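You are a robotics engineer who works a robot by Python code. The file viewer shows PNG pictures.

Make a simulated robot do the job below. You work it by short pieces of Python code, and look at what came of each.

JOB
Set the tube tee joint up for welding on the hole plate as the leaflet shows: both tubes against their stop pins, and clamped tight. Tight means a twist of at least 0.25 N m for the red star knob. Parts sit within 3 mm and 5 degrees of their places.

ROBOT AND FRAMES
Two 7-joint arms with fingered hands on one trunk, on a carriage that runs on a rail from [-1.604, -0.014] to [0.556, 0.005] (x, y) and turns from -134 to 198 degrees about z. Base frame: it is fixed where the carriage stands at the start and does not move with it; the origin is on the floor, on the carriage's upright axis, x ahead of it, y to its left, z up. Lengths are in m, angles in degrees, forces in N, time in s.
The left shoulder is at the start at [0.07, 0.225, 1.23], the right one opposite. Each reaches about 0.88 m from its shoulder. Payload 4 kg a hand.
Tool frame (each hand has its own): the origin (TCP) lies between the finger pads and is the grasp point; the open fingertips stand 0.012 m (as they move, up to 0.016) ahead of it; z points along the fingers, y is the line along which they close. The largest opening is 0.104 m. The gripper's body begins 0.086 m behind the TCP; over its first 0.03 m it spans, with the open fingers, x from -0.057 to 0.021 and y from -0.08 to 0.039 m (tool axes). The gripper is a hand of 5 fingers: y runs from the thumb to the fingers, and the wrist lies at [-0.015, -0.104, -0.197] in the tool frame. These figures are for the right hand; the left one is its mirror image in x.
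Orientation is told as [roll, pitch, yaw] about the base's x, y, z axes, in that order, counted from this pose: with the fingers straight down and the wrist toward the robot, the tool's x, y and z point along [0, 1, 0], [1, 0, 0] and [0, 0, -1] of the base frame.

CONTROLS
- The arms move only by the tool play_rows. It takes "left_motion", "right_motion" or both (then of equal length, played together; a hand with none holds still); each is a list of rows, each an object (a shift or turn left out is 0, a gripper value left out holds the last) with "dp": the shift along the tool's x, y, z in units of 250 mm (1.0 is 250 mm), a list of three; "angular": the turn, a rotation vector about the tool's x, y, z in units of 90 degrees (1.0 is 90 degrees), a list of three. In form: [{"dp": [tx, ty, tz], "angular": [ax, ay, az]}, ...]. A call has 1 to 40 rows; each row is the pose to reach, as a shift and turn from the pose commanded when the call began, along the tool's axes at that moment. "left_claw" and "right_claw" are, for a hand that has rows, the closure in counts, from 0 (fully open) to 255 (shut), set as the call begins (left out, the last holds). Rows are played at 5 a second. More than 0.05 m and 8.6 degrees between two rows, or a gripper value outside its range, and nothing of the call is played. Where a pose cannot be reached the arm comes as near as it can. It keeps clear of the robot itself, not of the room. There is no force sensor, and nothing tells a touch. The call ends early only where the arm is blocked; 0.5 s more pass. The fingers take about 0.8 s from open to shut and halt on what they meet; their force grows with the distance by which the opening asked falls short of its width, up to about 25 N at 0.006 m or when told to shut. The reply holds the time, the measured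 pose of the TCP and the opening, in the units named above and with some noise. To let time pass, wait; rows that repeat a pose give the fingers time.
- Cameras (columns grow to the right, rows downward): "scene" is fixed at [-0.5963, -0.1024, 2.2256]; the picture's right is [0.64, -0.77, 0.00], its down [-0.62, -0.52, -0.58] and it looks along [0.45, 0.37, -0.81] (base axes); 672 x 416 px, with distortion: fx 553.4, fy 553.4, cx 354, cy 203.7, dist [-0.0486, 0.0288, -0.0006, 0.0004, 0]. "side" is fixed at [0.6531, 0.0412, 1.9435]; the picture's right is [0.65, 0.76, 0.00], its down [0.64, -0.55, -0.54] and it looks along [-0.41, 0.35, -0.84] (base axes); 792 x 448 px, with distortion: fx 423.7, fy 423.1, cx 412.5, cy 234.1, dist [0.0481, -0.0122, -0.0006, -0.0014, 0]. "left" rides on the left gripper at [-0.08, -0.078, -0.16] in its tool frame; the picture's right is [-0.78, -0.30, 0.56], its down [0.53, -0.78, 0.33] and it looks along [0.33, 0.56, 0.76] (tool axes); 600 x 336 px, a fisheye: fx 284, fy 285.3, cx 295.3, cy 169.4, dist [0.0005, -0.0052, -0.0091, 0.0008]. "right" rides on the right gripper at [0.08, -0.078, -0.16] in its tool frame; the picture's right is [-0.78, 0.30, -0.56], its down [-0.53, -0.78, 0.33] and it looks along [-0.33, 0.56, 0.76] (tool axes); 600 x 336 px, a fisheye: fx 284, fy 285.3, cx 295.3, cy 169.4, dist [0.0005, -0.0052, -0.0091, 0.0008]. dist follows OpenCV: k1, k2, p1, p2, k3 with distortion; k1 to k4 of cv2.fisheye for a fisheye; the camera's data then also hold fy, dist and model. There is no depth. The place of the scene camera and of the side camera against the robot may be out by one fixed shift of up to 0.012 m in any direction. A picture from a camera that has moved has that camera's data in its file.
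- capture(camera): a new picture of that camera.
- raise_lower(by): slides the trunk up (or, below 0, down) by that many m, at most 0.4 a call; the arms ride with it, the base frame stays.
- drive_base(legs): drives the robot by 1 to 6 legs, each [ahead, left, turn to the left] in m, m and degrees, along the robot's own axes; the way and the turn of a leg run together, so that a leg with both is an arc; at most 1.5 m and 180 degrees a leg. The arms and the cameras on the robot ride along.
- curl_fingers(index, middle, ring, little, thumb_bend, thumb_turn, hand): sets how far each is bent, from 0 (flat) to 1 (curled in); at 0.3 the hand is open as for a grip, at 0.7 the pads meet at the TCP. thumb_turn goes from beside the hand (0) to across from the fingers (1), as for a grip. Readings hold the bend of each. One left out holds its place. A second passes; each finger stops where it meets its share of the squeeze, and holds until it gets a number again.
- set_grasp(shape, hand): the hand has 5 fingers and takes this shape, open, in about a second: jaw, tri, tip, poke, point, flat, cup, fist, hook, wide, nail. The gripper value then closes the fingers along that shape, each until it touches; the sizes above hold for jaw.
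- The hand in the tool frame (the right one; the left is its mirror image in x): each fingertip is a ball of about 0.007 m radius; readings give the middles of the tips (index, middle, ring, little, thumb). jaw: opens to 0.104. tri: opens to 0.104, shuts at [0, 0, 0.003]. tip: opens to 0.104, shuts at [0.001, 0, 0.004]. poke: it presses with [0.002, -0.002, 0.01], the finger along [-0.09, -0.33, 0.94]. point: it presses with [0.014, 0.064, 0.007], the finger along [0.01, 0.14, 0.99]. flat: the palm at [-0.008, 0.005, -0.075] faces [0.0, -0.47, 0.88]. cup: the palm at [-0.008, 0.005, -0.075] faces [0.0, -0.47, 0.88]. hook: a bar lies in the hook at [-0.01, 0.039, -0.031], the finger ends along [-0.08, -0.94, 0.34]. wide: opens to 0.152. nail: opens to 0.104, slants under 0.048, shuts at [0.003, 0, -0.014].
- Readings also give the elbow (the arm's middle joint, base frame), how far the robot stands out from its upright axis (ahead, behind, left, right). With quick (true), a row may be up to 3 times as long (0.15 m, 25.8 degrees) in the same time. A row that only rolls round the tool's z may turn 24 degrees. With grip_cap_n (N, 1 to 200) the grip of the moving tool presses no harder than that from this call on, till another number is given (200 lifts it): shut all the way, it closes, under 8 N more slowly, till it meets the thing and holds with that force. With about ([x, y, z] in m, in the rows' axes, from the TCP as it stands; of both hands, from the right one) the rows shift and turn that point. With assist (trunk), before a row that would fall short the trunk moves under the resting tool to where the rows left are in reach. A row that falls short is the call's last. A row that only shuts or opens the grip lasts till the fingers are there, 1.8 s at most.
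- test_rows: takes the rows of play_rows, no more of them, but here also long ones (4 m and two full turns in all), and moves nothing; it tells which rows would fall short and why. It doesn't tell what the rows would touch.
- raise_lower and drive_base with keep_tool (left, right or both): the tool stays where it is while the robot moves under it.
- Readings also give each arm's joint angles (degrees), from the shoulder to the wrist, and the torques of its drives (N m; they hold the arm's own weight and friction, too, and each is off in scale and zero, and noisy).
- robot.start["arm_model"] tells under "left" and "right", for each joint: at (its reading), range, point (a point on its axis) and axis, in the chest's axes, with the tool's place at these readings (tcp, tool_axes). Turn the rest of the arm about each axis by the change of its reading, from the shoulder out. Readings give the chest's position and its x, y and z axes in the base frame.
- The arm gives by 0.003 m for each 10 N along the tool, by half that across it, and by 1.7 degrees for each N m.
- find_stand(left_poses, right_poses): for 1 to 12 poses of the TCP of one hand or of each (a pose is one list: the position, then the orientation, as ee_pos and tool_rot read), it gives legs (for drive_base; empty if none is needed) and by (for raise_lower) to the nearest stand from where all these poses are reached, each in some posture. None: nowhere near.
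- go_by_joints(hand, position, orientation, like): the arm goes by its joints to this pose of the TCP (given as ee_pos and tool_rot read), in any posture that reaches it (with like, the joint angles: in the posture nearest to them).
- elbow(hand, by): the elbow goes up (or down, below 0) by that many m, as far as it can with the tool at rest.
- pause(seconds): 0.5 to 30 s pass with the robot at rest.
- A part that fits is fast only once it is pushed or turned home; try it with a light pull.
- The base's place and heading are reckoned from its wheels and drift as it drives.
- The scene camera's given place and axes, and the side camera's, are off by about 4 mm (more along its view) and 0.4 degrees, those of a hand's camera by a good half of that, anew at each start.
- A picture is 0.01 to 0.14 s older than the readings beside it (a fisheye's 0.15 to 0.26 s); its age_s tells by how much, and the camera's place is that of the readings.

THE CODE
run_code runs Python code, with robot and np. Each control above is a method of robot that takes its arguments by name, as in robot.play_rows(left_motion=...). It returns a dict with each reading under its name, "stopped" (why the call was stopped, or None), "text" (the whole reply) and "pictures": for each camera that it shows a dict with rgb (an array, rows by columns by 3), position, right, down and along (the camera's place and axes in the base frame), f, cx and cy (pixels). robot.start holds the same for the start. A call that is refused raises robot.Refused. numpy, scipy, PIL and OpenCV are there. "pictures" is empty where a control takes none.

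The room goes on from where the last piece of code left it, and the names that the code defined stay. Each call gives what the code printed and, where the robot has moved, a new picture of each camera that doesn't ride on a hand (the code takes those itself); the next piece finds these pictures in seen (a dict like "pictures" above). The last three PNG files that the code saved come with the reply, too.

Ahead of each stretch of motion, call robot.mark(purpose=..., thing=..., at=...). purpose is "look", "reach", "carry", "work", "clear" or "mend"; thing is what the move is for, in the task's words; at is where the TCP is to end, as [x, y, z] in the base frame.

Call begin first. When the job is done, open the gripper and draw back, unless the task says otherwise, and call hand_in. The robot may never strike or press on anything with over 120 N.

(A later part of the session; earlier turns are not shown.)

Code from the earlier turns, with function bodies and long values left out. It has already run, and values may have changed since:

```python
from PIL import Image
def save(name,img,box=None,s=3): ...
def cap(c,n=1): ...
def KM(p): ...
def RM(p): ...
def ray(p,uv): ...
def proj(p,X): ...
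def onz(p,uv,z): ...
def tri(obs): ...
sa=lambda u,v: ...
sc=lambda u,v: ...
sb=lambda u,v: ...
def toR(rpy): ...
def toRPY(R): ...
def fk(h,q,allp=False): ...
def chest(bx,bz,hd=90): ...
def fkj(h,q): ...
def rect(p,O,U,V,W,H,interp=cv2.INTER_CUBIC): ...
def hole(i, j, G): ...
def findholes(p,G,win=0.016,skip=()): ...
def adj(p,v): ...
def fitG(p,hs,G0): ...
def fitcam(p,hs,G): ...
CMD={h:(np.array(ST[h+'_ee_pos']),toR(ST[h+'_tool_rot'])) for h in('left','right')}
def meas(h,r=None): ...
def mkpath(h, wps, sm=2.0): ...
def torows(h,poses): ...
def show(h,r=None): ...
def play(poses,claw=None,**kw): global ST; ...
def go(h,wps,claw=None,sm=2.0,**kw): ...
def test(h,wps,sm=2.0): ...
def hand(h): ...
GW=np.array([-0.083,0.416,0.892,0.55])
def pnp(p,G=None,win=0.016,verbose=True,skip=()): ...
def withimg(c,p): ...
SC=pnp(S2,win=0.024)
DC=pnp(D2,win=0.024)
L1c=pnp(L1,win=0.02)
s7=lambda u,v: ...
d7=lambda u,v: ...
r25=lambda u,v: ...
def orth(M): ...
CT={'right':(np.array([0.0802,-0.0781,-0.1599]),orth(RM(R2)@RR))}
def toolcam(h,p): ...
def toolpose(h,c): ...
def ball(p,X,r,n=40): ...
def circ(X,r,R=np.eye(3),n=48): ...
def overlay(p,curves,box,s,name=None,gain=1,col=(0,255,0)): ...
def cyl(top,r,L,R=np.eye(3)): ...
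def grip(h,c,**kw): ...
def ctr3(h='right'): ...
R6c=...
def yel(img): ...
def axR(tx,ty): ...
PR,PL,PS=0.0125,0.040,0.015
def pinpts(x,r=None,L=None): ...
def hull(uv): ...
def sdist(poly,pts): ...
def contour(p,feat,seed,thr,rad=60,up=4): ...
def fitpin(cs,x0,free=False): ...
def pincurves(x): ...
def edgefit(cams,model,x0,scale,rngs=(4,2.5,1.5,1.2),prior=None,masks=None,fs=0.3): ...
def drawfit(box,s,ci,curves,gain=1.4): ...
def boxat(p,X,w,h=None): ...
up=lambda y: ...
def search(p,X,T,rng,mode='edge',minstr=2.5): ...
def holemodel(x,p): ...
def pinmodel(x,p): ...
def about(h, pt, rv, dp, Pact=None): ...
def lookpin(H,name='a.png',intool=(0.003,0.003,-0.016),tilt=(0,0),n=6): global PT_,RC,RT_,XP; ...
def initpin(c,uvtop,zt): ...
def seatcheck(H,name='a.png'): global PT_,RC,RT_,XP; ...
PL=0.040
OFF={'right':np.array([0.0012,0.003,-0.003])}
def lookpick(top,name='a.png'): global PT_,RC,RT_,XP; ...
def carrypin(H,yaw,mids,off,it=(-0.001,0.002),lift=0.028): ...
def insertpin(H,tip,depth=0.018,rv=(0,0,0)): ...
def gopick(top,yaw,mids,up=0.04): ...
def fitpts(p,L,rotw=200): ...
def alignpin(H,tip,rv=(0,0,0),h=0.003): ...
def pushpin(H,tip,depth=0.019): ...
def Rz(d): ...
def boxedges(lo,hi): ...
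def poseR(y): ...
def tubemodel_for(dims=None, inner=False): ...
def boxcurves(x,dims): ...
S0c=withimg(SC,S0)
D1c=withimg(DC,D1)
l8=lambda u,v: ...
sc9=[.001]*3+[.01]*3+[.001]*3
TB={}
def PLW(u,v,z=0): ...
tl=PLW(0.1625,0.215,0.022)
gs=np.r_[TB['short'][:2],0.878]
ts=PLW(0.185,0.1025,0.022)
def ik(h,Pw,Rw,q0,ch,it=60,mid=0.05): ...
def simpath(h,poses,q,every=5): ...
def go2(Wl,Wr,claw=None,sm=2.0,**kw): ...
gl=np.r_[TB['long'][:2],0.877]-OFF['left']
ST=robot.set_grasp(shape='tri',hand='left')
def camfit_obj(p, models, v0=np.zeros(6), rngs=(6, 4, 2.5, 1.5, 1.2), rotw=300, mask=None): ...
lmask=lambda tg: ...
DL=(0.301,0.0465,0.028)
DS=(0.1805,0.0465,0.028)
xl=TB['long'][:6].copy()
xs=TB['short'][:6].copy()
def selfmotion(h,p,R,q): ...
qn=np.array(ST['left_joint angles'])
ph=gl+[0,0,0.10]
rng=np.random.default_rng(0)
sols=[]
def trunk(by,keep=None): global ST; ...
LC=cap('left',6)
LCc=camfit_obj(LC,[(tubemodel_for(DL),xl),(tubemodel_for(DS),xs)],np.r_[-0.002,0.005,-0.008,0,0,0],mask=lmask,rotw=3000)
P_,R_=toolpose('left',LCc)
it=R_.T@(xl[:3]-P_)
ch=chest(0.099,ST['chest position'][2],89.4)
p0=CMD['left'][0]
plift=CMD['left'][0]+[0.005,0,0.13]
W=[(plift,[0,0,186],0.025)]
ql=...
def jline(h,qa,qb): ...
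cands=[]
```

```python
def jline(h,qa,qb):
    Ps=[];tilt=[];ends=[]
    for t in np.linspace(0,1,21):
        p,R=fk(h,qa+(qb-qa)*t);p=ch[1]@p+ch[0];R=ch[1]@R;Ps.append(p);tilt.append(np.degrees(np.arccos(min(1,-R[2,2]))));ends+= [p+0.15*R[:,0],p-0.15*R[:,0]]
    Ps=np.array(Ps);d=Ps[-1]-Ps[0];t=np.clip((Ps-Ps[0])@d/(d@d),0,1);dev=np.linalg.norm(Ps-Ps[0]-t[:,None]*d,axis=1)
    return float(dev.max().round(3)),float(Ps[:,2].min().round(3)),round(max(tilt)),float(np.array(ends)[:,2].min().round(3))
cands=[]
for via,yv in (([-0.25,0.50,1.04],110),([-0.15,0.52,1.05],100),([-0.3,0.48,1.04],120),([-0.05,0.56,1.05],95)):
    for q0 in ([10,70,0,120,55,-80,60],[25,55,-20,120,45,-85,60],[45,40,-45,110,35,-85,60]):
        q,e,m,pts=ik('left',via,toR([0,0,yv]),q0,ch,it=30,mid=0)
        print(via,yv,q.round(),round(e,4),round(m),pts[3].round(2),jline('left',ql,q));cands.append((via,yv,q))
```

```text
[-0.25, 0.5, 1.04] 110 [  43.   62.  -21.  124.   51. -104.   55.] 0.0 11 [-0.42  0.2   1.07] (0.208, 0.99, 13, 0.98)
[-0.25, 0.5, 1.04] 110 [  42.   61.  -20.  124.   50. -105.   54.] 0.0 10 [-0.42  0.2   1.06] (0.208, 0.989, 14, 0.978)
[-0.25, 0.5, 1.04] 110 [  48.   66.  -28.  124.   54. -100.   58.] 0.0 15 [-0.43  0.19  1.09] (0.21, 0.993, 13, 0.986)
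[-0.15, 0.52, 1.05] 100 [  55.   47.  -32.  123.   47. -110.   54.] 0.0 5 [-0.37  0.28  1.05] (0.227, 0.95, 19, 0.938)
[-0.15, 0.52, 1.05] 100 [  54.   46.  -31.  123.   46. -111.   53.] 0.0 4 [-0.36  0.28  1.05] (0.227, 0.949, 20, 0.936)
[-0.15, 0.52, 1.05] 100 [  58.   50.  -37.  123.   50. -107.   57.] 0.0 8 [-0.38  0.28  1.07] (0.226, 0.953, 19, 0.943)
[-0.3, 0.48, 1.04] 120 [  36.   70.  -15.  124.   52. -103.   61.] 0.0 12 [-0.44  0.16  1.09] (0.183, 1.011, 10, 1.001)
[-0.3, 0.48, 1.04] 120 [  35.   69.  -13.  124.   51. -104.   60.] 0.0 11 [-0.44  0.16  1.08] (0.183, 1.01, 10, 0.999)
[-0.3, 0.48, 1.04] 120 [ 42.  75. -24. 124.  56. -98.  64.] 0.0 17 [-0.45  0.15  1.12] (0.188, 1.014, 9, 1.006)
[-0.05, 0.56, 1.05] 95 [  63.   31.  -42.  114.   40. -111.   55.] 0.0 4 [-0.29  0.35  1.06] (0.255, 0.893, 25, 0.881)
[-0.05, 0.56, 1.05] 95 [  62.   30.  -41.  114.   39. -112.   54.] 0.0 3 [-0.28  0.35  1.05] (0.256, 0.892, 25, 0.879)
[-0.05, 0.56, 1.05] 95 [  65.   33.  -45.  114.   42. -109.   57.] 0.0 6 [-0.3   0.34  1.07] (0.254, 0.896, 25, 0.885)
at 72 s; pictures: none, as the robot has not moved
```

```python
ch=chest(0.099,1.178+0.13,89.4)
sv=CMD['left'];CMD['left']=(sv[0]+[0.005,0,0.13],sv[1])
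qn=np.array(ST['left_joint angles'])
for via,yv in (([-0.37,0.42,1.02],120),([-0.37,0.41,1.10],110),([-0.37,0.41,1.16],90),([-0.33,0.40,1.02],100),([-0.42,0.42,1.04],100)):
    W=[(via,[0,0,yv]),([-0.2,0.5,1.02],[0,0,95]),(tl+[0,0,0.11],[0,0,90.5]),(tl,None)]
    print(via,yv);simpath('left',mkpath('left',W),qn,4)
for via,yv in (([-0.25,0.50,1.03],110),([-0.3,0.48,1.03],120),([-0.3,0.50,1.03],130),([-0.33,0.48,1.03],130)):
    for q0 in ([10,70,0,120,55,-80,60],[25,55,-20,120,45,-85,60]):
        q,e,m,pts=ik('left',via,toR([0,0,yv]),q0,ch,it=30,mid=0)
        print(via,yv,q.round(),round(e,4),round(m),pts[3].round(2),jline('left',qn,q))
CMD['left']=sv
```

```text
[-0.37, 0.42, 1.02] 120
   3 [-0.372  0.537  1.016] 164.0 [-54. 134.  17.  99.  72. -61. 128.] 0.0 12 elbow [-0.37  0.28  1.43]
   7 [-0.371  0.459  1.019] 135.0 [-29. 114.  -3. 120.  46. -54. 110.] 0.0 24 elbow [-0.43  0.16  1.42]
   11 [-0.291  0.457  1.02 ] 108.0 [-30. 111.   1. 127.  39. -47.  94.] 0.0 17 elbow [-0.44  0.15  1.4 ]
   15 [-0.135  0.531  1.021] 94.0 [-58. 137.  30. 120.  44. -45. 104.] 0.0 8 elbow [-0.35  0.3   1.43]
   19 [0.021 0.606 1.023] 91.0 [-65. 146.  51. 102.  56. -53.  99.] 0.1329 1 elbow [-0.3   0.34  1.42]
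   23 [0.077 0.633 0.925] 90.0 [-65. 146.  47.  96.  46. -49. 113.] 0.2988 1 elbow [-0.3   0.34  1.42]
   24 [0.077 0.633 0.914] 90.0 [-65. 146.  46.  96.  44. -49. 115.] 0.3095 1 elbow [-0.3   0.34  1.42]
[-0.37, 0.41, 1.1] 110
   3 [-0.372  0.542  1.039] 164.0 [-51. 133.  18.  99.  74. -63. 124.] 0.0 14 elbow [-0.37  0.27  1.44]
   7 [-0.371  0.471  1.072] 135.0 [-20. 114.  -3. 120.  56. -58. 100.] 0.0 24 elbow [-0.44  0.14  1.43]
   11 [-0.347  0.423  1.089] 108.0 [  7. 119. -32. 129.  56. -36.  78.] 0.0 15 elbow [-0.43  0.07  1.47]
   15 [-0.209  0.495  1.027] 96.0 [-50. 120.  23. 125.  42. -45.  92.] 0.0 16 elbow [-0.41  0.22  1.41]
   19 [-0.055  0.569  1.022] 93.0 [-65. 146.  43. 111.  51. -49. 102.] 0.0188 1 elbow [-0.3   0.34  1.42]
   23 [0.075 0.632 0.997] 91.0 [-65. 146.  52.  97.  55. -52. 102.] 0.2318 1 elbow [-0.3   0.34  1.42]
   26 [0.077 0.633 0.914] 90.0 [-65. 146.  46.  96.  44. -49. 115.] 0.3095 1 elbow [-0.3   0.34  1.42]
[-0.37, 0.41, 1.16] 90
   3 [-0.372  0.58   1.026] -152.0 [-65. 146.  24.  68. 107. -80. 139.] 0.03 1 elbow [-0.31  0.34  1.41]
   7 [-0.372  0.56   1.043] -122.0 [-65. 146.  23.  58. 123. -92. 153.] 0.0503 1 elbow [-0.31  0.34  1.41]
   11 [-0.372  0.539  1.059] -93.0 [-65. 146.  19.  51. 141. -99. 170.] 0.0509 1 elbow [-0.31  0.34  1.41]
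   15 [-0.371  0.518  1.075] -63.0 [-65. 146.   1.  51. 163. -99. 171.] 0.0724 1 elbow [-0.31  0.34  1.41]
   19 [-0.371  0.497  1.091] -34.0 [ -62.  143.   -2.   52.  163. -100.  171.] 0.206 1 elbow [-0.33  0.32  1.42]
   23 [-0.371  0.477  1.108] -5.0 [ -55.  138.   -7.   56.  163. -100.  171.] 0.3357 1 elbow [-0.35  0.29  1.44]
   27 [-0.371  0.456  1.124] 25.0 [ -47.  133.  -16.   60.  163. -101.  171.] 0.4638 1 elbow [-0.37  0.26  1.45]
   31 [-0.37   0.435  1.14 ] 54.0 [ -39.  130.  -28.   62.  163. -104.  171.] 0.5883 1 elbow [-0.39  0.22  1.46]
   35 [-0.37   0.415  1.156] 84.0 [ -34.  128.  -43.   58.  163. -114.  171.] 0.7042 1 elbow [-0.4   0.2   1.46]
   39 [-0.272  0.462  1.08 ] 93.0 [ -44.  130.  -42.   61.  163. -114.  171.] 0.803 1 elbow [-0.39  0.23  1.45]
   43 [-0.135  0.531  1.021] 94.0 [ -64.  132.  -18.   56.  163. -114.  171.] 0.8897 1 elbow [-0.38  0.28  1.39]
   47 [0.021 0.605 1.023] 91.0 [ -65.  139.    5.   59.  163. -105.  171.] 0.9582 1 elbow [-0.35  0.32  1.4 ]
   51 [0.077 0.633 0.925] 90.0 [-65. 146.  31. 103. 163.  20. 171.] 0.9067 1 elbow [-0.3   0.34  1.41]
   52 [0.077 0.633 0.914] 90.0 [-65. 146.  70. 107. 163. 106. 171.] 0.9033 1 elbow [-0.3   0.34  1.43]
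[-0.33, 0.4, 1.02] 100
   3 [-0.361  0.545  1.016] 164.0 [-55. 135.  18.  98.  73. -61. 128.] 0.0 11 elbow [-0.36  0.29  1.43]
   7 [-0.347  0.478  1.018] 134.0 [-38. 119.   5. 119.  48. -54. 114.] 0.0 25 elbow [-0.42  0.19  1.43]
   11 [-0.331  0.412  1.02 ] 105.0 [ -7. 115. -30. 130.  31. -34.  96.] 0.0 14 elbow [-0.44  0.11  1.44]
   15 [-0.213  0.489  1.02 ] 96.0 [-48. 121.  19. 126.  39. -43.  96.] 0.0 18 elbow [-0.41  0.22  1.42]
   19 [-0.058  0.568  1.022] 93.0 [-65. 146.  42. 112.  51. -49. 102.] 0.0138 1 elbow [-0.3   0.34  1.42]
   23 [0.075 0.631 0.998] 91.0 [-65. 146.  52.  97.  55. -52. 102.] 0.2307 1 elbow [-0.3   0.34  1.42]
   26 [0.077 0.633 0.914] 90.0 [-65. 146.  46.  96.  44. -49. 115.] 0.3095 1 elbow [-0.3   0.34  1.42]
[-0.42, 0.42, 1.04] 100
   3 [-0.385  0.551  1.021] 164.0 [-55. 134.  18.  95.  74. -60. 124.] 0.0 11 elbow [-0.36  0.28  1.43]
   7 [-0.401  0.491  1.029] 135.0 [-32. 115.   1. 112.  52. -50. 102.] 0.0 32 elbow [-0.43  0.17  1.42]
   11 [-0.416  0.432  1.038] 106.0 [ -3. 119. -36. 116.  48. -19.  78.] 0.0 28 elbow [-0.43  0.1   1.46]
   15 [-0.291  0.467  1.028] 97.0 [-25. 107.  -1. 124.  46. -40.  75.] 0.0 20 elbow [-0.45  0.14  1.39]
   19 [-0.133  0.532  1.021] 94.0 [-59. 136.  33. 120.  44. -46. 102.] 0.0 7 elbow [-0.35  0.3   1.42]
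   23 [0.022 0.606 1.023] 91.0 [-65. 146.  51. 102.  56. -53.  99.] 0.1345 1 elbow [-0.3   0.34  1.42]
   27 [0.077 0.633 0.925] 90.0 [-65. 146.  47.  96.  46. -49. 113.] 0.2988 1 elbow [-0.3   0.34  1.42]
   28 [0.077 0.633 0.914] 90.0 [-65. 146.  46.  96.  44. -49. 115.] 0.3095 1 elbow [-0.3   0.34  1.42]
[-0.25, 0.5, 1.03] 110 [ 20.  61. -22. 123.  35. -85.  58.] 0.0 21 [-0.42  0.15  1.15] (0.228, 0.992, 13, 0.974)
[-0.25, 0.5, 1.03] 110 [ 20.  62. -22. 123.  35. -85.  59.] 0.0 21 [-0.42  0.15  1.16] (0.228, 0.992, 13, 0.975)
[-0.3, 0.48, 1.03] 120 [ 10.  67. -13. 124.  36. -85.  65.] 0.0 20 [-0.44  0.12  1.18] (0.203, 1.008, 11, 0.991)
[-0.3, 0.48, 1.03] 120 [ 11.  68. -15. 124.  36. -84.  67.] 0.0 20 [-0.44  0.12  1.18] (0.204, 1.009, 11, 0.992)
[-0.3, 0.5, 1.03] 130 [ 20.  61. -21. 119.  31. -94.  72.] 0.0 21 [-0.42  0.15  1.16] (0.244, 1.0, 11, 0.981)
[-0.3, 0.5, 1.03] 130 [ 20.  61. -21. 119.  31. -94.  71.] 0.0 21 [-0.42  0.15  1.16] (0.243, 1.0, 11, 0.981)
[-0.33, 0.48, 1.03] 130 [ 10.  67. -12. 121.  34. -89.  71.] 0.0 23 [-0.44  0.12  1.18] (0.199, 1.013, 10, 0.997)
[-0.33, 0.48, 1.03] 130 [ 11.  69. -14. 121.  35. -88.  73.] 0.0 23 [-0.44  0.12  1.19] (0.2, 1.013, 10, 0.998)
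at 72 s; pictures: none, as the robot has not moved
```

```python
def mkpath(h,wps,sm=2.0):
    P0,Rc=CMD[h];e0=toRPY(Rc)
    f=[w[1] for w in wps if w[1] is not None]
    if f: e0[2]+=360*np.round((f[0][2]-e0[2])/360)
    X=[np.r_[P0,e0]];T=[0.]
    for w in wps:
        x=np.r_[X[-1][:3] if w[0] is None else w[0],X[-1][3:] if w[1] is None else w[1]]
        v=w[2] if len(w)>2 else 0.044;om=w[3] if len(w)>3 else 7.5
        d=np.linalg.norm(x[:3]-X[-1][:3]);a=np.linalg.norm(x[3:]-X[-1][3:])
        X.append(x);T.append(T[-1]+max(d/v,a/om,1e-3))
    X=np.array(X);T=np.array(T)
    n=max(1,int(np.ceil(T[-1]+sm-1e-6)));T=T*(n-sm)/T[-1] if n>sm else T
    out=[]
    for k in range(1,n+1):
        ts=k-np.linspace(0,sm,21) if sm>0 else np.array([k])
        out.append([np.mean(np.interp(ts,T,X[:,i])) for i in range(6)])
    out[-1]=X[-1]
    return [(np.array(o[:3]),toR(o[3:])) for o in out]
pn=CMD['left'][0]+R_@np.array([-0.0005,-0.005,0.0])
print(robot.test_rows(left_motion=torows('left',[(pn,CMD['left'][1])]))['text'])
play({'left':[(pn,CMD['left'][1])]*4},{'left':165});hand('left')
if 0.038<ST['left_width']<0.05:
    robot.mark(purpose="carry",thing="long tube",at=tl.tolist())
    trunk(0.12);hand('left')
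LC=cap('left',6);save('a.png',LC['rgb'],None,2)
```

```text
every row is in reach
left fingertips at the last pose, as now bent (base frame): [[-0.416, 0.602, 0.88], [-0.414, 0.584, 0.88], [-0.363, 0.573, 0.939], [-0.361, 0.561, 0.946], [-0.329, 0.602, 0.881]]
left t 73.4 stopped None pos [-0.3743  0.5977  0.8844] rot [0.0, 0.0, -174.1] w 0.0429 dP(mm) [-1.8  0.6  0.4] dR [ 0.   0.  -0.1]
   q [-66.3, 144.5, 23.9, 75.2, 93.5, -69.4, 128.9] tau [17.78, 5.23, 3.38, -2.82, -0.34, -0.31, 0.1] chestz 1.1779
tri 0.0429 [0.53, 0.53, 0.97, 0.98, 0.55, 1.0] [[-0.0075, 0.0301, 0.0036], [0.009, 0.0302, 0.0034], [0.0246, -0.0071, -0.0582], [0.0359, -0.0078, -0.0656], [-0.0003, -0.0285, 0.0035]]
left t 75.5 stopped None pos [-0.3735  0.5982  1.0037] rot [0.1, 0.1, -174.1] w 0.0402 dP(mm) [-1.   1.1 -0.3] dR [-0.09 -0.11 -0.1 ]
   q [-66.5, 144.3, 24.2, 75.2, 93.2, -69.5, 129.0] tau [22.71, 3.69, 3.41, -5.25, -1.31, -1.27, 0.08] chestz 1.299
right t 75.5 stopped None pos [0.4309 0.52   1.1407] rot [-0.1, 0.0, 89.8] w 0.047 dP(mm) [ 0.9  0.  -0.3] dR [-0.  -0.1 -0.2]
   q [92.1, 75.4, -85.0, 119.4, -112.5, 69.5, -132.7] tau [10.19, -1.16, 7.52, 0.12, -0.37, -0.35, -0.14] chestz 1.299
tri 0.0402 [0.53, 0.53, 1.0, 1.0, 0.55, 1.0] [[-0.0083, 0.029, 0.0047], [0.009, 0.0286, 0.0045], [0.0252, -0.0041, -0.0656], [0.0372, -0.0058, -0.0703], [-0.0001, -0.0304, 0.0028]]
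at 76 s; pictures: scene, side, a.png
```

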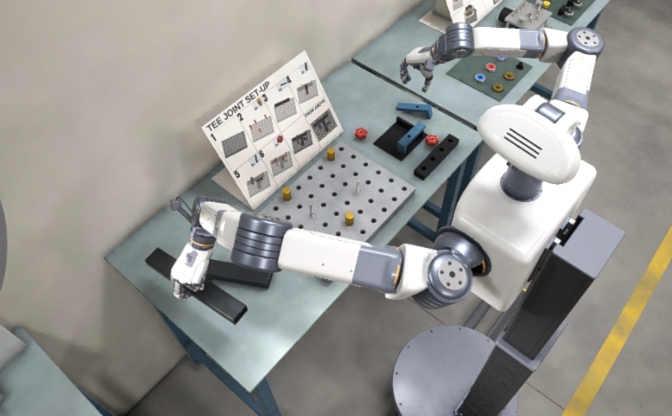

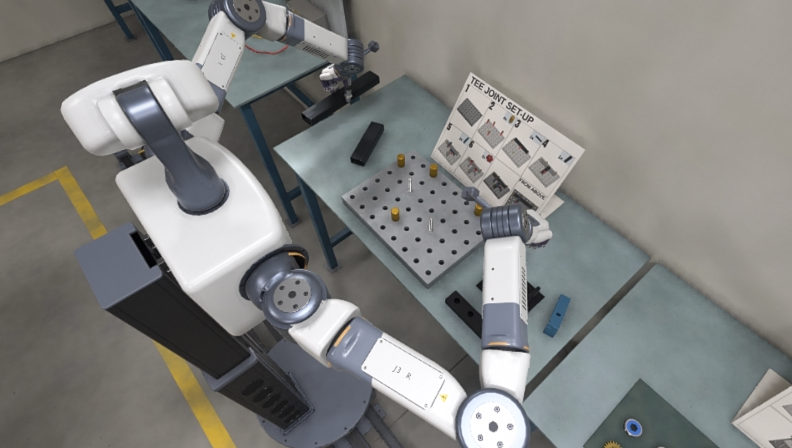

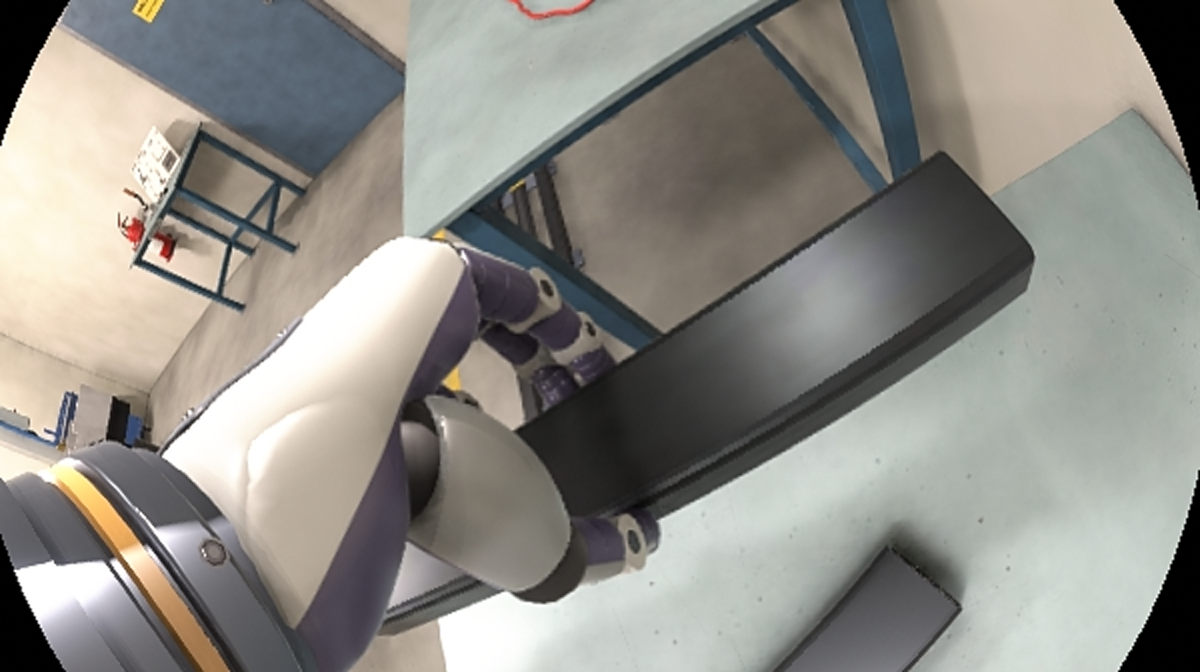

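```python
def tubeintool(p,dims,x0=None,rngs=(5,3,2,1.2)):
    # world-aligned pseudo frame: tool at the origin, yaw 90
    Rr=toR([0,0,90]);q=dict(p);q['position']=Rr@CT['left'][0];q['right'],q['down'],q['along']=CT['left'][1]@Rr.T
    x=edgefit([q],tubemodel_for(dims),np.array([0,0,0.005,0,0,0.]) if x0 is None else x0,sc9[:6],masks=[lmask],rngs=rngs,prior=lambda y:np.r_[y[4]*30,y[1]*100])
    print('tube rel. hand (yaw 90 frame): mm',(x[:3]*1000).round(1),'yaw,roll,pitch',np.degrees(x[3:]).round(1),round(edgefit.med,2),edgefit.n);return x
xt=tubeintool(LC,DL)
ch=chest(0.099,ST['chest position'][2],89.4)
W=[([-0.37,0.47,1.025],[0,0,138],0.035,6)]
r=test('left',W)
if 'every row' in r['text'] and abs(np.degrees(xt[5]))<6:
    go('left',W,sm=3)
    qn=np.array(ST['left_joint angles']);ch=chest(0.099,ST['chest position'][2],89.4)
    sv=CMD['left']
    for via,yv in (([-0.25,0.50,1.04],105),([-0.3,0.48,1.04],115)):
        q,e,m,pts=ik('left',via,toR([0,0,yv]),[20,62,-15,120,40,-85,60],ch,it=30,mid=0)
        print(via,yv,q.round(),round(e,4),round(m),pts[3].round(2),jline('left',qn,q))
        CMD['left']=(np.array(via),toR([0,0,yv]))
        simpath('left',mkpath('left',[(tl+[0,0,0.11],[0,0,90.5]),(tl,None),(tl+[0,0,0.1],None),(gs+[0,0,0.13],[0,0,29.5]),(gs,None),(gs+[0,0,0.14],None),(ts+[0,0,0.11],[0,0,0.5]),(ts,None)]),q,4)
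    CMD['left']=sv
```

```text
tube rel. hand (yaw 90 frame): mm [-0.6 -3.7  7.5] yaw,roll,pitch [ 0.2 -0.   1.8] 0.07 [86]
10 rows: every row is in reach
left fingertips at the last pose, as now bent (base frame): [[-0.386, 0.495, 1.021], [-0.398, 0.483, 1.021], [-0.384, 0.449, 1.091], [-0.39, 0.439, 1.096], [-0.347, 0.449, 1.022]]
left t 79.1 stopped None pos [-0.3714  0.4676  1.0254] rot [0.0, -0.1, 137.8] w 0.0409 dP(mm) [-1.4 -2.4  0.4] dR [ 0.07  0.07 -0.2 ]
   q [-29.5, 115.7, -0.2, 119.3, 50.3, -56.4, 110.4] tau [12.49, 13.36, 7.12, -1.86, -1.19, -0.58, 0.16] chestz 1.3
[-0.25, 0.5, 1.04] 105 [ 20.  63. -19. 124.  40. -84.  53.] 0.0 20 [-0.42  0.15  1.15] (0.018, 1.021, 2, 1.02)
   3 [-0.129  0.549  1.034] 100.0 [ 38.  43. -37. 117.  29. -94.  53.] 0.0 21 elbow [-0.35  0.25  1.11]
   7 [0.033 0.615 1.026] 92.0 [ 52.  19. -51.  97.  22. -92.  53.] 0.0 23 elbow [-0.22  0.34  1.11]
   11 [0.077 0.633 0.94 ] 90.0 [ 49.  13. -58.  83.  17. -80.  55.] 0.0 35 elbow [-0.19  0.33  1.09]
   15 [-0.007  0.625  1.012] 75.0 [ 52.  30. -52.  96.  37. -77.  35.] 0.0 38 elbow [-0.28  0.32  1.12]
   19 [-0.167  0.61   1.01 ] 45.0 [ 49.  51. -45.  89.  77. -65. -20.] 0.0 50 elbow [-0.38  0.25  1.16]
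   23 [-0.25   0.602  0.924] 30.0 [ 44.  50. -43.  68.  92. -66. -60.] 0.0 49 elbow [-0.37  0.24  1.14]
   27 [-0.243  0.6    1.001] 29.0 [ 49.  53. -42.  76.  93. -73. -52.] 0.0 42 elbow [-0.39  0.25  1.17]
   31 [-0.09   0.565  1.021] 16.0 [ 52.  45. -48.  92.  88. -74. -41.] 0.0 41 elbow [-0.36  0.28  1.16]
   35 [0.077 0.526 1.02 ] 2.0 [ 57.  28. -57.  94.  81. -75. -34.] 0.0 40 elbow [-0.27  0.34  1.14]
   39 [0.101 0.52  0.914] 0.0 [ 50.  24. -62.  85.  77. -65. -43.] 0.0 47 elbow [-0.24  0.32  1.1 ]
[-0.3, 0.48, 1.04] 115 [  9.  70. -11. 124.  41. -82.  61.] 0.0 20 [-0.44  0.11  1.19] (0.016, 1.026, 1, 1.026)
   3 [-0.178  0.529  1.035] 107.0 [ 33.  49. -32. 121.  30. -95.  58.] 0.0 20 elbow [-0.37  0.22  1.12]
   7 [-0.015  0.595  1.028] 96.0 [ 49.  26. -49. 104.  23. -95.  55.] 0.0 20 elbow [-0.26  0.32  1.1 ]
   11 [0.077 0.633 0.949] 90.0 [ 50.  14. -58.  84.  18. -81.  55.] 0.0 34 elbow [-0.19  0.33  1.09]
   15 [0.038 0.629 1.013] 83.0 [ 54.  22. -54.  93.  28. -83.  46.] 0.0 32 elbow [-0.23  0.34  1.12]
   19 [-0.122  0.614  1.01 ] 53.0 [ 50.  47. -47.  94.  65. -64.  -2.] 0.0 50 elbow [-0.36  0.27  1.15]
   23 [-0.25   0.602  0.971] 30.0 [ 47.  53. -43.  73.  93. -70. -55.] 0.0 45 elbow [-0.39  0.24  1.16]
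   27 [-0.25   0.602  0.961] 30.0 [ 46.  52. -43.  72.  93. -69. -56.] 0.0 46 elbow [-0.38  0.24  1.16]
   31 [-0.135  0.575  1.02 ] 20.0 [ 51.  49. -46.  88.  90. -73. -43.] 0.0 42 elbow [-0.37  0.27  1.16]
   35 [0.037 0.535 1.023] 6.0 [ 56.  33. -55.  95.  83. -74. -35.] 0.0 41 elbow [-0.29  0.32  1.15]
   39 [0.101 0.52  0.926] 0.0 [ 51.  24. -62.  86.  77. -66. -41.] 0.0 47 elbow [-0.25  0.32  1.11]
   40 [0.101 0.52  0.914] 0.0 [ 50.  24. -63.  85.  77. -65. -43.] 0.0 47 elbow [-0.24  0.32  1.1 ]
at 79 s; pictures: scene, side
```

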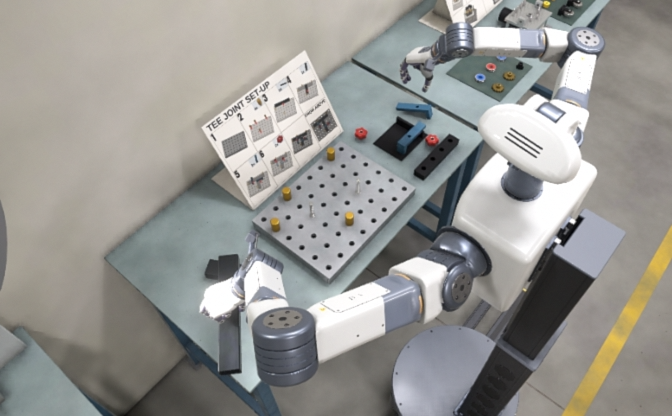

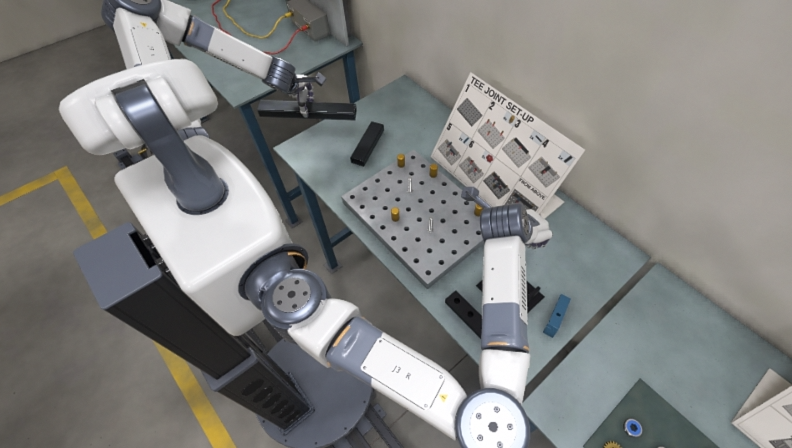

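```python
r=robot.go_by_joints(hand='left',position=[-0.25,0.5,1.04],orientation=[0,0,105],like=[20,63,-19,124,40,-84,53]);ST=r
CMD['left']=(np.array([-0.25,0.5,1.04]),toR([0,0,105]));show('left');hand('left')
xt=tubeintool(cap('left',4),DL,xt)
OFF['left']=np.array([0.002,0.005,-0.005])
ph=PLW(0.1625+0.009,0.215-0.008,0.072)-OFF['left']-[xt[0],-0.002,0]
W=[(ph+[-0.04,-0.005,0.055],[0,0,90.6],0.04),(ph,None,0.02)]
r=test('left',W)
if 'every row' in r['text'] and abs(np.degrees(xt[5]))<6:
    go('left',W,sm=3);hand('left')
    LC=cap('left',6);LCc=pnp(LC,win=0.02);xt=tubeintool(LC,DL,xt)
    P_,R_=toolpose('left',LCc);print(P_,toRPY(R_),'off',P_-CMD['left'][0])
    save('a.png',LC['rgb'],None,2)
```

```text
left t 81.5 stopped None pos [-0.249   0.5005  1.0394] rot [-0.1, 0.0, 104.9] w 0.0409 dP(mm) [ 1.   0.5 -0.6] dR [ 0.03 -0.1  -0.1 ]
   q [19.2, 63.0, -18.2, 124.1, 40.2, -84.1, 52.6] tau [12.88, 10.5, 8.81, 4.88, -1.26, 1.12, 0.16] chestz 1.2986
tri 0.0409 [0.53, 0.53, 1.0, 1.0, 0.54, 1.0] [[-0.0083, 0.0294, 0.004], [0.0079, 0.0285, 0.0039], [0.0252, -0.0041, -0.0656], [0.0372, -0.0058, -0.0703], [-0.0008, -0.0311, 0.003]]
tube rel. hand (yaw 90 frame): mm [-0.5 -3.5  6.8] yaw,roll,pitch [0.2 0.2 0.7] 0.14 [85]
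14 rows: every row is in reach
left fingertips at the last pose, as now bent (base frame): [[0.094, 0.651, 0.965], [0.077, 0.651, 0.965], [0.06, 0.617, 1.035], [0.048, 0.615, 1.04], [0.086, 0.591, 0.966]]
left t 85.3 stopped None pos [0.0852 0.6216 0.9685] rot [-0.1, 0.2, 90.5] w 0.0404 dP(mm) [ 0.2 -0.  -0.5] dR [-0.2 -0.1 -0.1]
   q [46.8, 11.4, -52.2, 88.4, 14.5, -86.1, 51.5] tau [21.41, -2.36, 5.81, 8.83, -1.19, 1.2, 0.01] chestz 1.2991
tri 0.0404 [0.53, 0.53, 1.0, 1.0, 0.54, 1.0] [[-0.0083, 0.0294, 0.004], [0.0079, 0.0285, 0.0039], [0.0252, -0.0041, -0.0656], [0.0372, -0.0058, -0.0703], [-0.0008, -0.0311, 0.003]]
pnp 7 shift mm [ 0.   5.2 -6.5] rot [-0.02 -0.44 -0.21] rms 0.039
tube rel. hand (yaw 90 frame): mm [-0.4 -3.6  6. ] yaw,roll,pitch [0.3 0.1 1.4] 0.12 [81]
[0.0859 0.6264 0.9623] [-0.6216  0.222  90.4408] off [ 0.0009  0.0048 -0.0067]
at 85 s; pictures: scene, side, a.png
```

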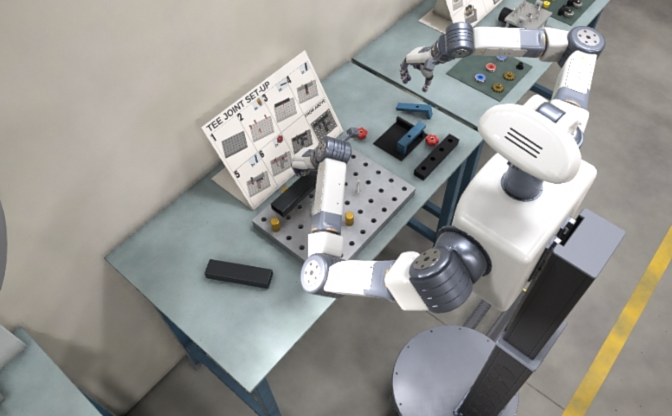

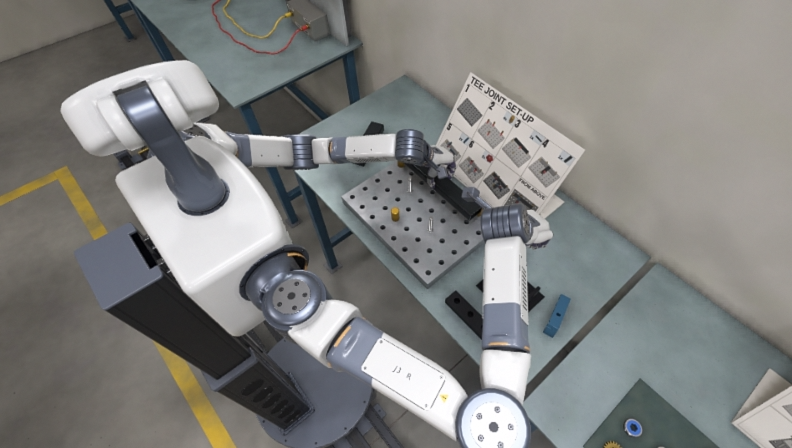

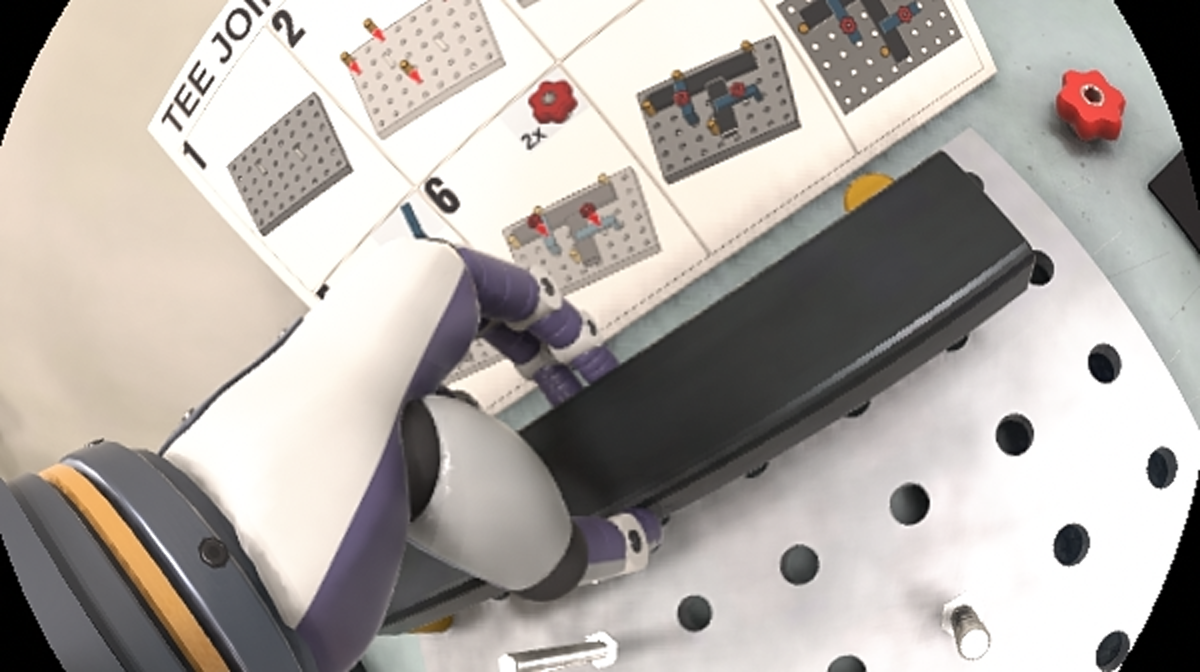

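```python
def toPL(X): return Rz(-GW[3])@(np.array(X)-GW[:3])
def fittube(cams,dims,x0,masks,flat=False,rngs=(4,2.5,1.5,1.2),label=''):
    pr=(lambda y:np.r_[y[4:6]*3000,(y[2]-GW[2]-dims[2])*3000]) if flat else (lambda y:np.r_[y[4]*30])
    x=edgefit(cams,tubemodel_for(dims),x0,sc9[:6],masks=masks,rngs=rngs,prior=pr)
    print(label,'plate mm',(toPL(x[:3])*1000).round(1),'yaw',(np.degrees(x[3])-GW[3]).round(2),'roll,pitch',np.degrees(x[4:]).round(1),round(edgefit.med,2),edgefit.n);return x
x0=np.r_[P_+xt[:3],np.radians(0.7),0,0.02]
x=fittube([LCc],DL,x0,[lmask]);S=withimg(SC,cap('scene',6));x=fittube([LCc,S],DL,x,[lmask,None],rngs=(1.5,1.2))
u=toPL(x[:3]);dz=-(u[2]-0.029);dx=0.1625-u[0];dy=0.2375-0.023-u[1];print(dx,dy,dz)
p0=CMD['left'][0];e=[0,0,90.6-(np.degrees(x[3])-GW[3])]
if -0.014<dx<-0.004 and 0.004<dy<0.014 and -0.055<dz<-0.04:
    W=[(p0+[dx+0.005,dy-0.005,dz+0.012],e,0.014),(p0+[dx+0.005,dy-0.004,dz+0.0005],None,0.006),(p0+[dx+0.002,dy+0.0015,dz],None,0.003),(p0+[dx-0.002,dy+0.002,dz-0.0005],None,0.002)]
    go('left',W,sm=1);hand('left')
    LC=cap('left',6);LCc=pnp(LC,win=0.02);S=withimg(SC,cap('scene',6));D=withimg(DC,cap('side',6))
    xL=fittube([LCc],DL,np.r_[PLW(0.1625,0.2145,0.028),np.radians(GW[3]),0,0],[lmask])
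    xL=fittube([LCc,S],DL,xL,[lmask,None],flat=True)
    pins=sum([cyl(hole(*k,GW)+[0,0,PL],PR,PL) for k in ((0,4),(2,5),(6,5),(3,1))],[])
    overlay(LCc,boxcurves(xL,DL)+pins,(180,40,580,336),3.5,'a.png',gain=1.5)
    overlay(S,boxcurves(xL,DL)+pins,(255,140,355,240),10,'b.png',gain=1.5)
```

```text
plate mm [170.4 205.2  76.3] yaw 0.18 roll,pitch [-0.   0.8] 0.12 [81]
 plate mm [170.4 205.2  76.5] yaw 0.16 roll,pitch [-0.   0.9] 0.16 [81, 48]
-0.007919965067076928 0.009320982045324333 -0.04748130502271622
left t 87.8 stopped None pos [0.0797 0.6299 0.9238] rot [-0.5, 0.1, 90.1] w 0.0404 dP(mm) [ 4.7 -3.1  2.8] dR [-0.1  -0.5  -0.34]
   q [44.5, 11.9, -53.5, 83.1, 13.5, -78.4, 51.4] tau [21.7, 1.94, 6.61, 5.56, -2.36, 0.79, 0.04] chestz 1.2982
tri 0.0404 [0.55, 0.55, 1.0, 1.0, 0.55, 0.99] [[-0.0087, 0.0272, 0.0043], [0.0089, 0.0266, 0.0042], [0.0252, -0.0041, -0.0656], [0.0372, -0.0058, -0.0703], [-0.002, -0.0325, 0.0029]]
pnp 8 shift mm [-0.3  6.8 -5.4] rot [-0.13 -0.28 -0.05] rms 0.056
 plate mm [158.4 212.6  29.6] yaw -0.21 roll,pitch [-1.2 -0.7] 0.18 [58]
 plate mm [158.5 211.7  31.2] yaw 0.01 roll,pitch [-0. -0.] 0.18 [57, 43]
at 88 s; pictures: scene, side, a.png, b.png
```

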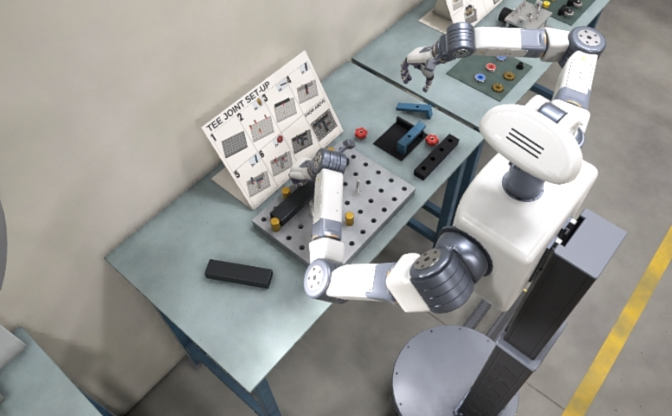

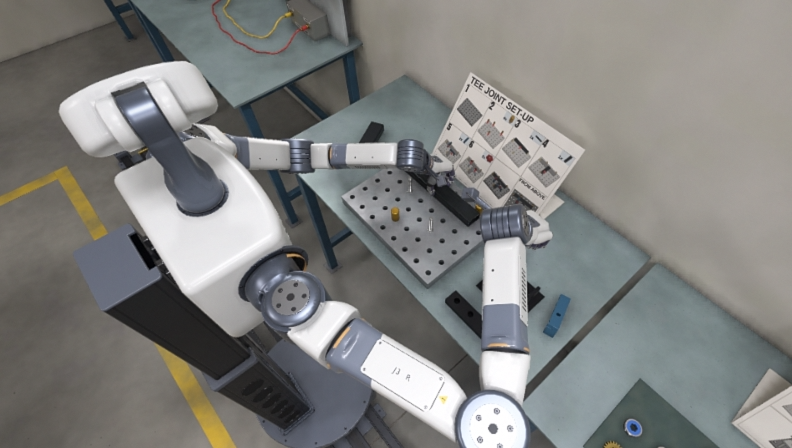

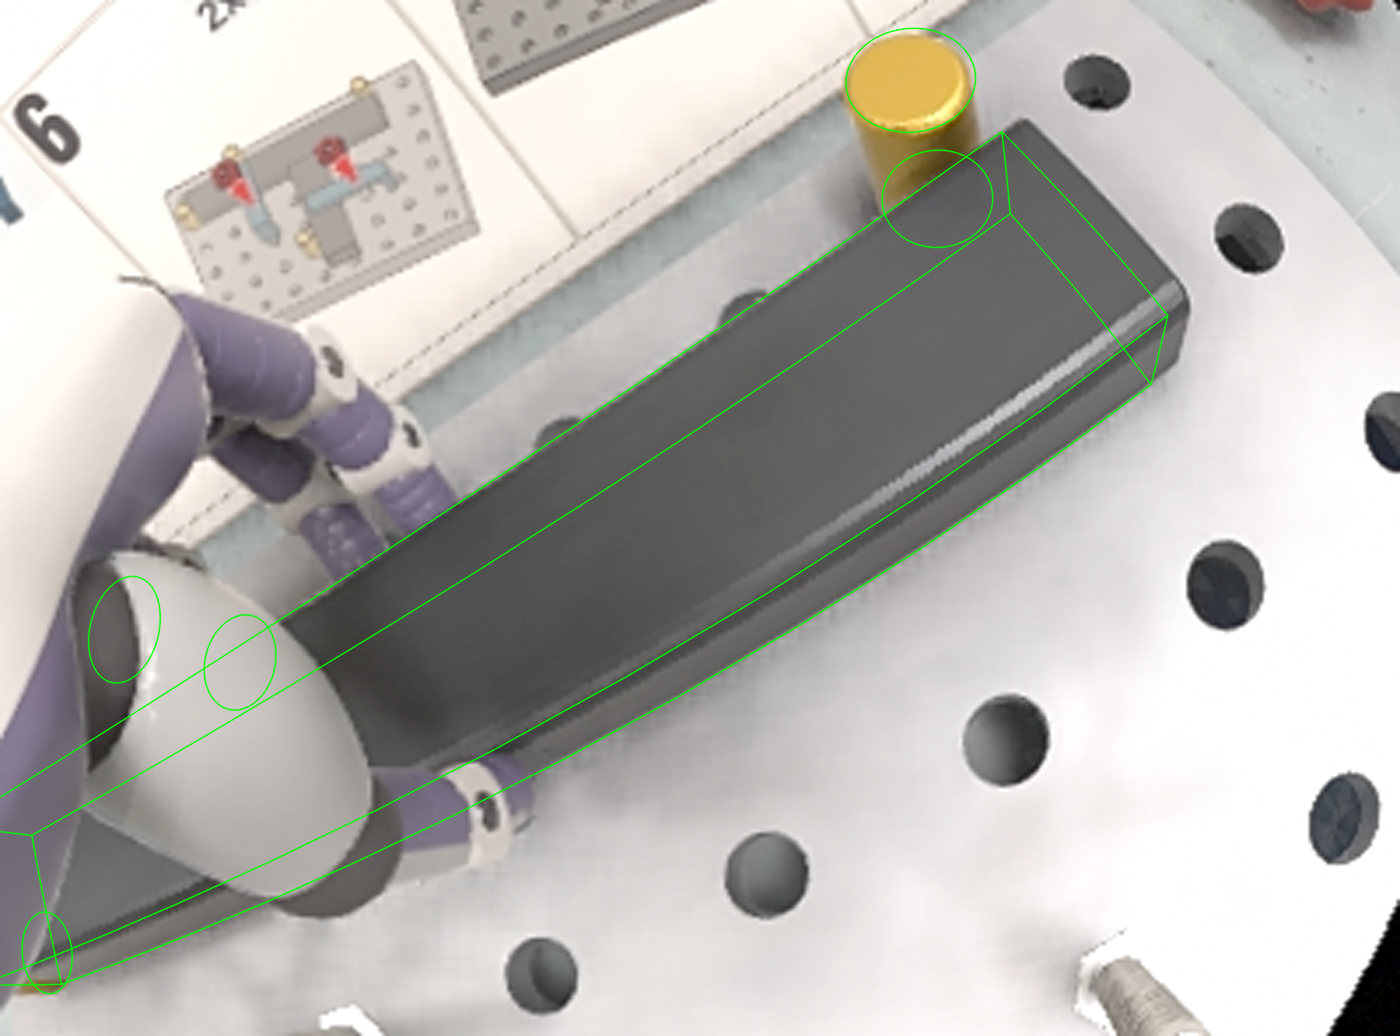

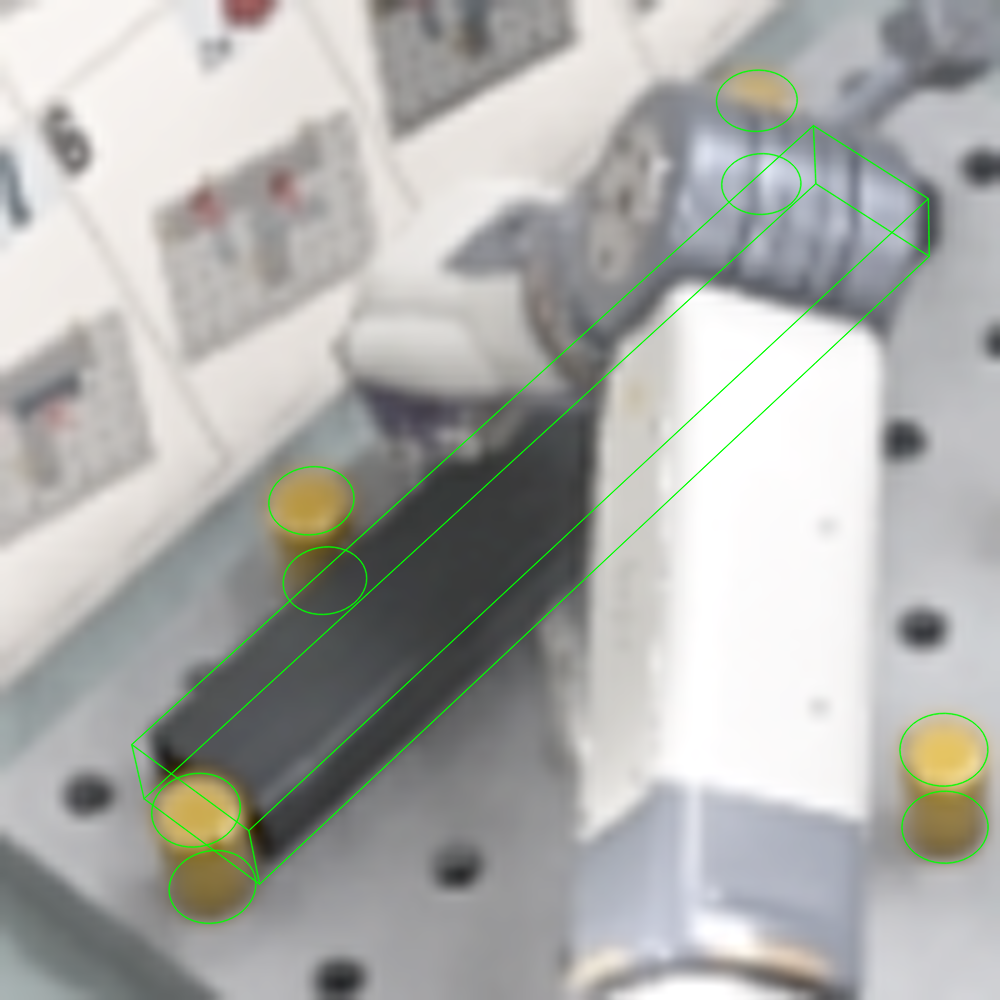

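```python
def rtube(dims=None):
    def model(x,p):
        gd=lambda y:dims if dims is not None else y[6:10]
        L,W_,H_,r=gd(x);c=poseR(x).T@(p['position']-x[:3])
        def sil(W_,H_,r):
            out=[]
            C=np.array([[sy*(W_/2-r),-H_/2+sz*(H_/2-r)] for sy in(-1,1) for sz in(-1,1)])
            d=C-c[1:];ref=np.arctan2(*(C.mean(0)-c[1:])[::-1]);ang=(np.arctan2(d[:,1],d[:,0])-ref+np.pi)%(2*np.pi)-np.pi;dl=np.arcsin(r/np.linalg.norm(d,axis=1))
            for sg in(-1,1):
                k=np.argmax(sg*ang+dl);a=ref+ang[k]+sg*dl[k];out.append(C[k]+sg*r*np.array([-np.sin(a),np.cos(a)]))
            return out
        n=40 if p['model']=='fisheye' else 24
        ne=14 if p['model']=='fisheye' else 4
        def fn(y):
            L,W_,H_,r=gd(y);X=[];T=[]
            for s in sil(W_,H_,r):
                for t in np.linspace(-.48,.48,n): X.append([t*L,s[0],s[1]]);T.append([1,0,0])
            for sx in(-1,1):
                z=-H_ if sx*c[0]>L/2 else 0
                for t in np.linspace(-1,1,ne): X.append([sx*L/2,t*(W_/2-r),z]);T.append([0,1,0])
            R=poseR(y);return np.array(X)@R.T+y[:3],np.array(T,float)@R.T,['edge']*len(X)
        return fn
    return model
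def rcurves(x,dims):
    L,W_,H_,r=dims;R=poseR(x);pr=[]
    for k,(sy,sz) in enumerate(((1,1),(-1,1),(-1,-1),(1,-1))):
        for a in np.linspace(k*np.pi/2,(k+1)*np.pi/2,5): pr.append([sy*(W_/2-r)+r*np.cos(a),-H_/2+sz*(H_/2-r)+r*np.sin(a)])
    pr=np.array(pr+pr[:1]);out=[np.c_[np.full(len(pr),s*L/2),pr]@R.T+x[:3] for s in(-1,1)]
    t=np.linspace(-.5,.5,14)
    for s in(-1,1): out.append(np.c_[t*L,0*t+s*(W_/2-r),0*t]@R.T+x[:3])
    return out
for n,cams in (('long',[L1c,S0c,D1c]),('short',[L1c,S0c,D1c,R6c])):
    x=edgefit(cams,rtube(),np.r_[TB[n][:6],TB[n][6],0.05,0.03,0.004],sc9+[.001],prior=lambda y:np.r_[y[4:6]*3000,(y[9]-0.004)*300],rngs=(2,1.5,1.2));print(n,x,'bottom',x[2]-x[8],edgefit.med)
DL=(0.300,0.05,0.03,0.004);DS=(0.180,0.05,0.03,0.004)
def fittube(cams,dims,x0,masks,flat=False,rngs=(4,2.5,1.5,1.2),label=''):
    pr=(lambda y:np.r_[y[4:6]*30000,(y[2]-GW[2]-dims[2])*30000]) if flat else (lambda y:np.r_[y[4]*30])
    x=edgefit(cams,rtube(dims),x0,sc9[:6],masks=masks,rngs=rngs,prior=pr)
    print(label,'plate mm',(toPL(x[:3])*1000).round(1),'yaw',(np.degrees(x[3])-GW[3]).round(2),'roll,pitch',np.degrees(x[4:]).round(1),round(edgefit.med,2),edgefit.n);return x
x0=np.r_[PLW(0.1655,0.2125,0.03),np.radians(GW[3]),0,0]
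fittube([LCc],DL,x0,[lmask]);xL=fittube([LCc],DL,x0,[lmask],flat=True)
Image.fromarray(drawfit((380,40,580,240),6,0,rcurves(xL,DL)+pins,gain=1.5)).save('a.png')
fittube([S],DL,x0,[lambda tg:tg[:,0]<305],flat=True);fittube([D],DL,x0,[lambda tg:tg[:,0]>455],flat=True)
a=overlay(S,rcurves(xL,DL)+pins,(258,190,308,240),16,gain=1.5);b=overlay(D,rcurves(xL,DL)+pins,(440,185,490,235),16,gain=1.5)
Image.fromarray(np.hstack([a,b])).save('b.png')
```

```text
long [-0.3744  0.6015  0.8855  1.6748  0.     -0.      0.3006  0.0487  0.0297  0.0027] bottom 0.8557553933152683 0.07782593440618527
short [-0.2498  0.6012  0.8883  2.0855 -0.     -0.      0.178   0.0497  0.0345  0.0068] bottom 0.8537460467378153 0.07104763174284204
 plate mm [166.9 214.1  27.5] yaw 0.01 roll,pitch [-0.1  0. ] 0.08 [64]
 plate mm [165.7 213.3  30. ] yaw 0.03 roll,pitch [-0.  0.] 0.16 [60]
 plate mm [166.7 213.   30. ] yaw -0.12 roll,pitch [ 0. -0.] 0.12 [18]
 plate mm [165.8 211.7  30. ] yaw 0.65 roll,pitch [-0. -0.] 0.06 [15]
at 88 s; pictures: a.png, b.png
```

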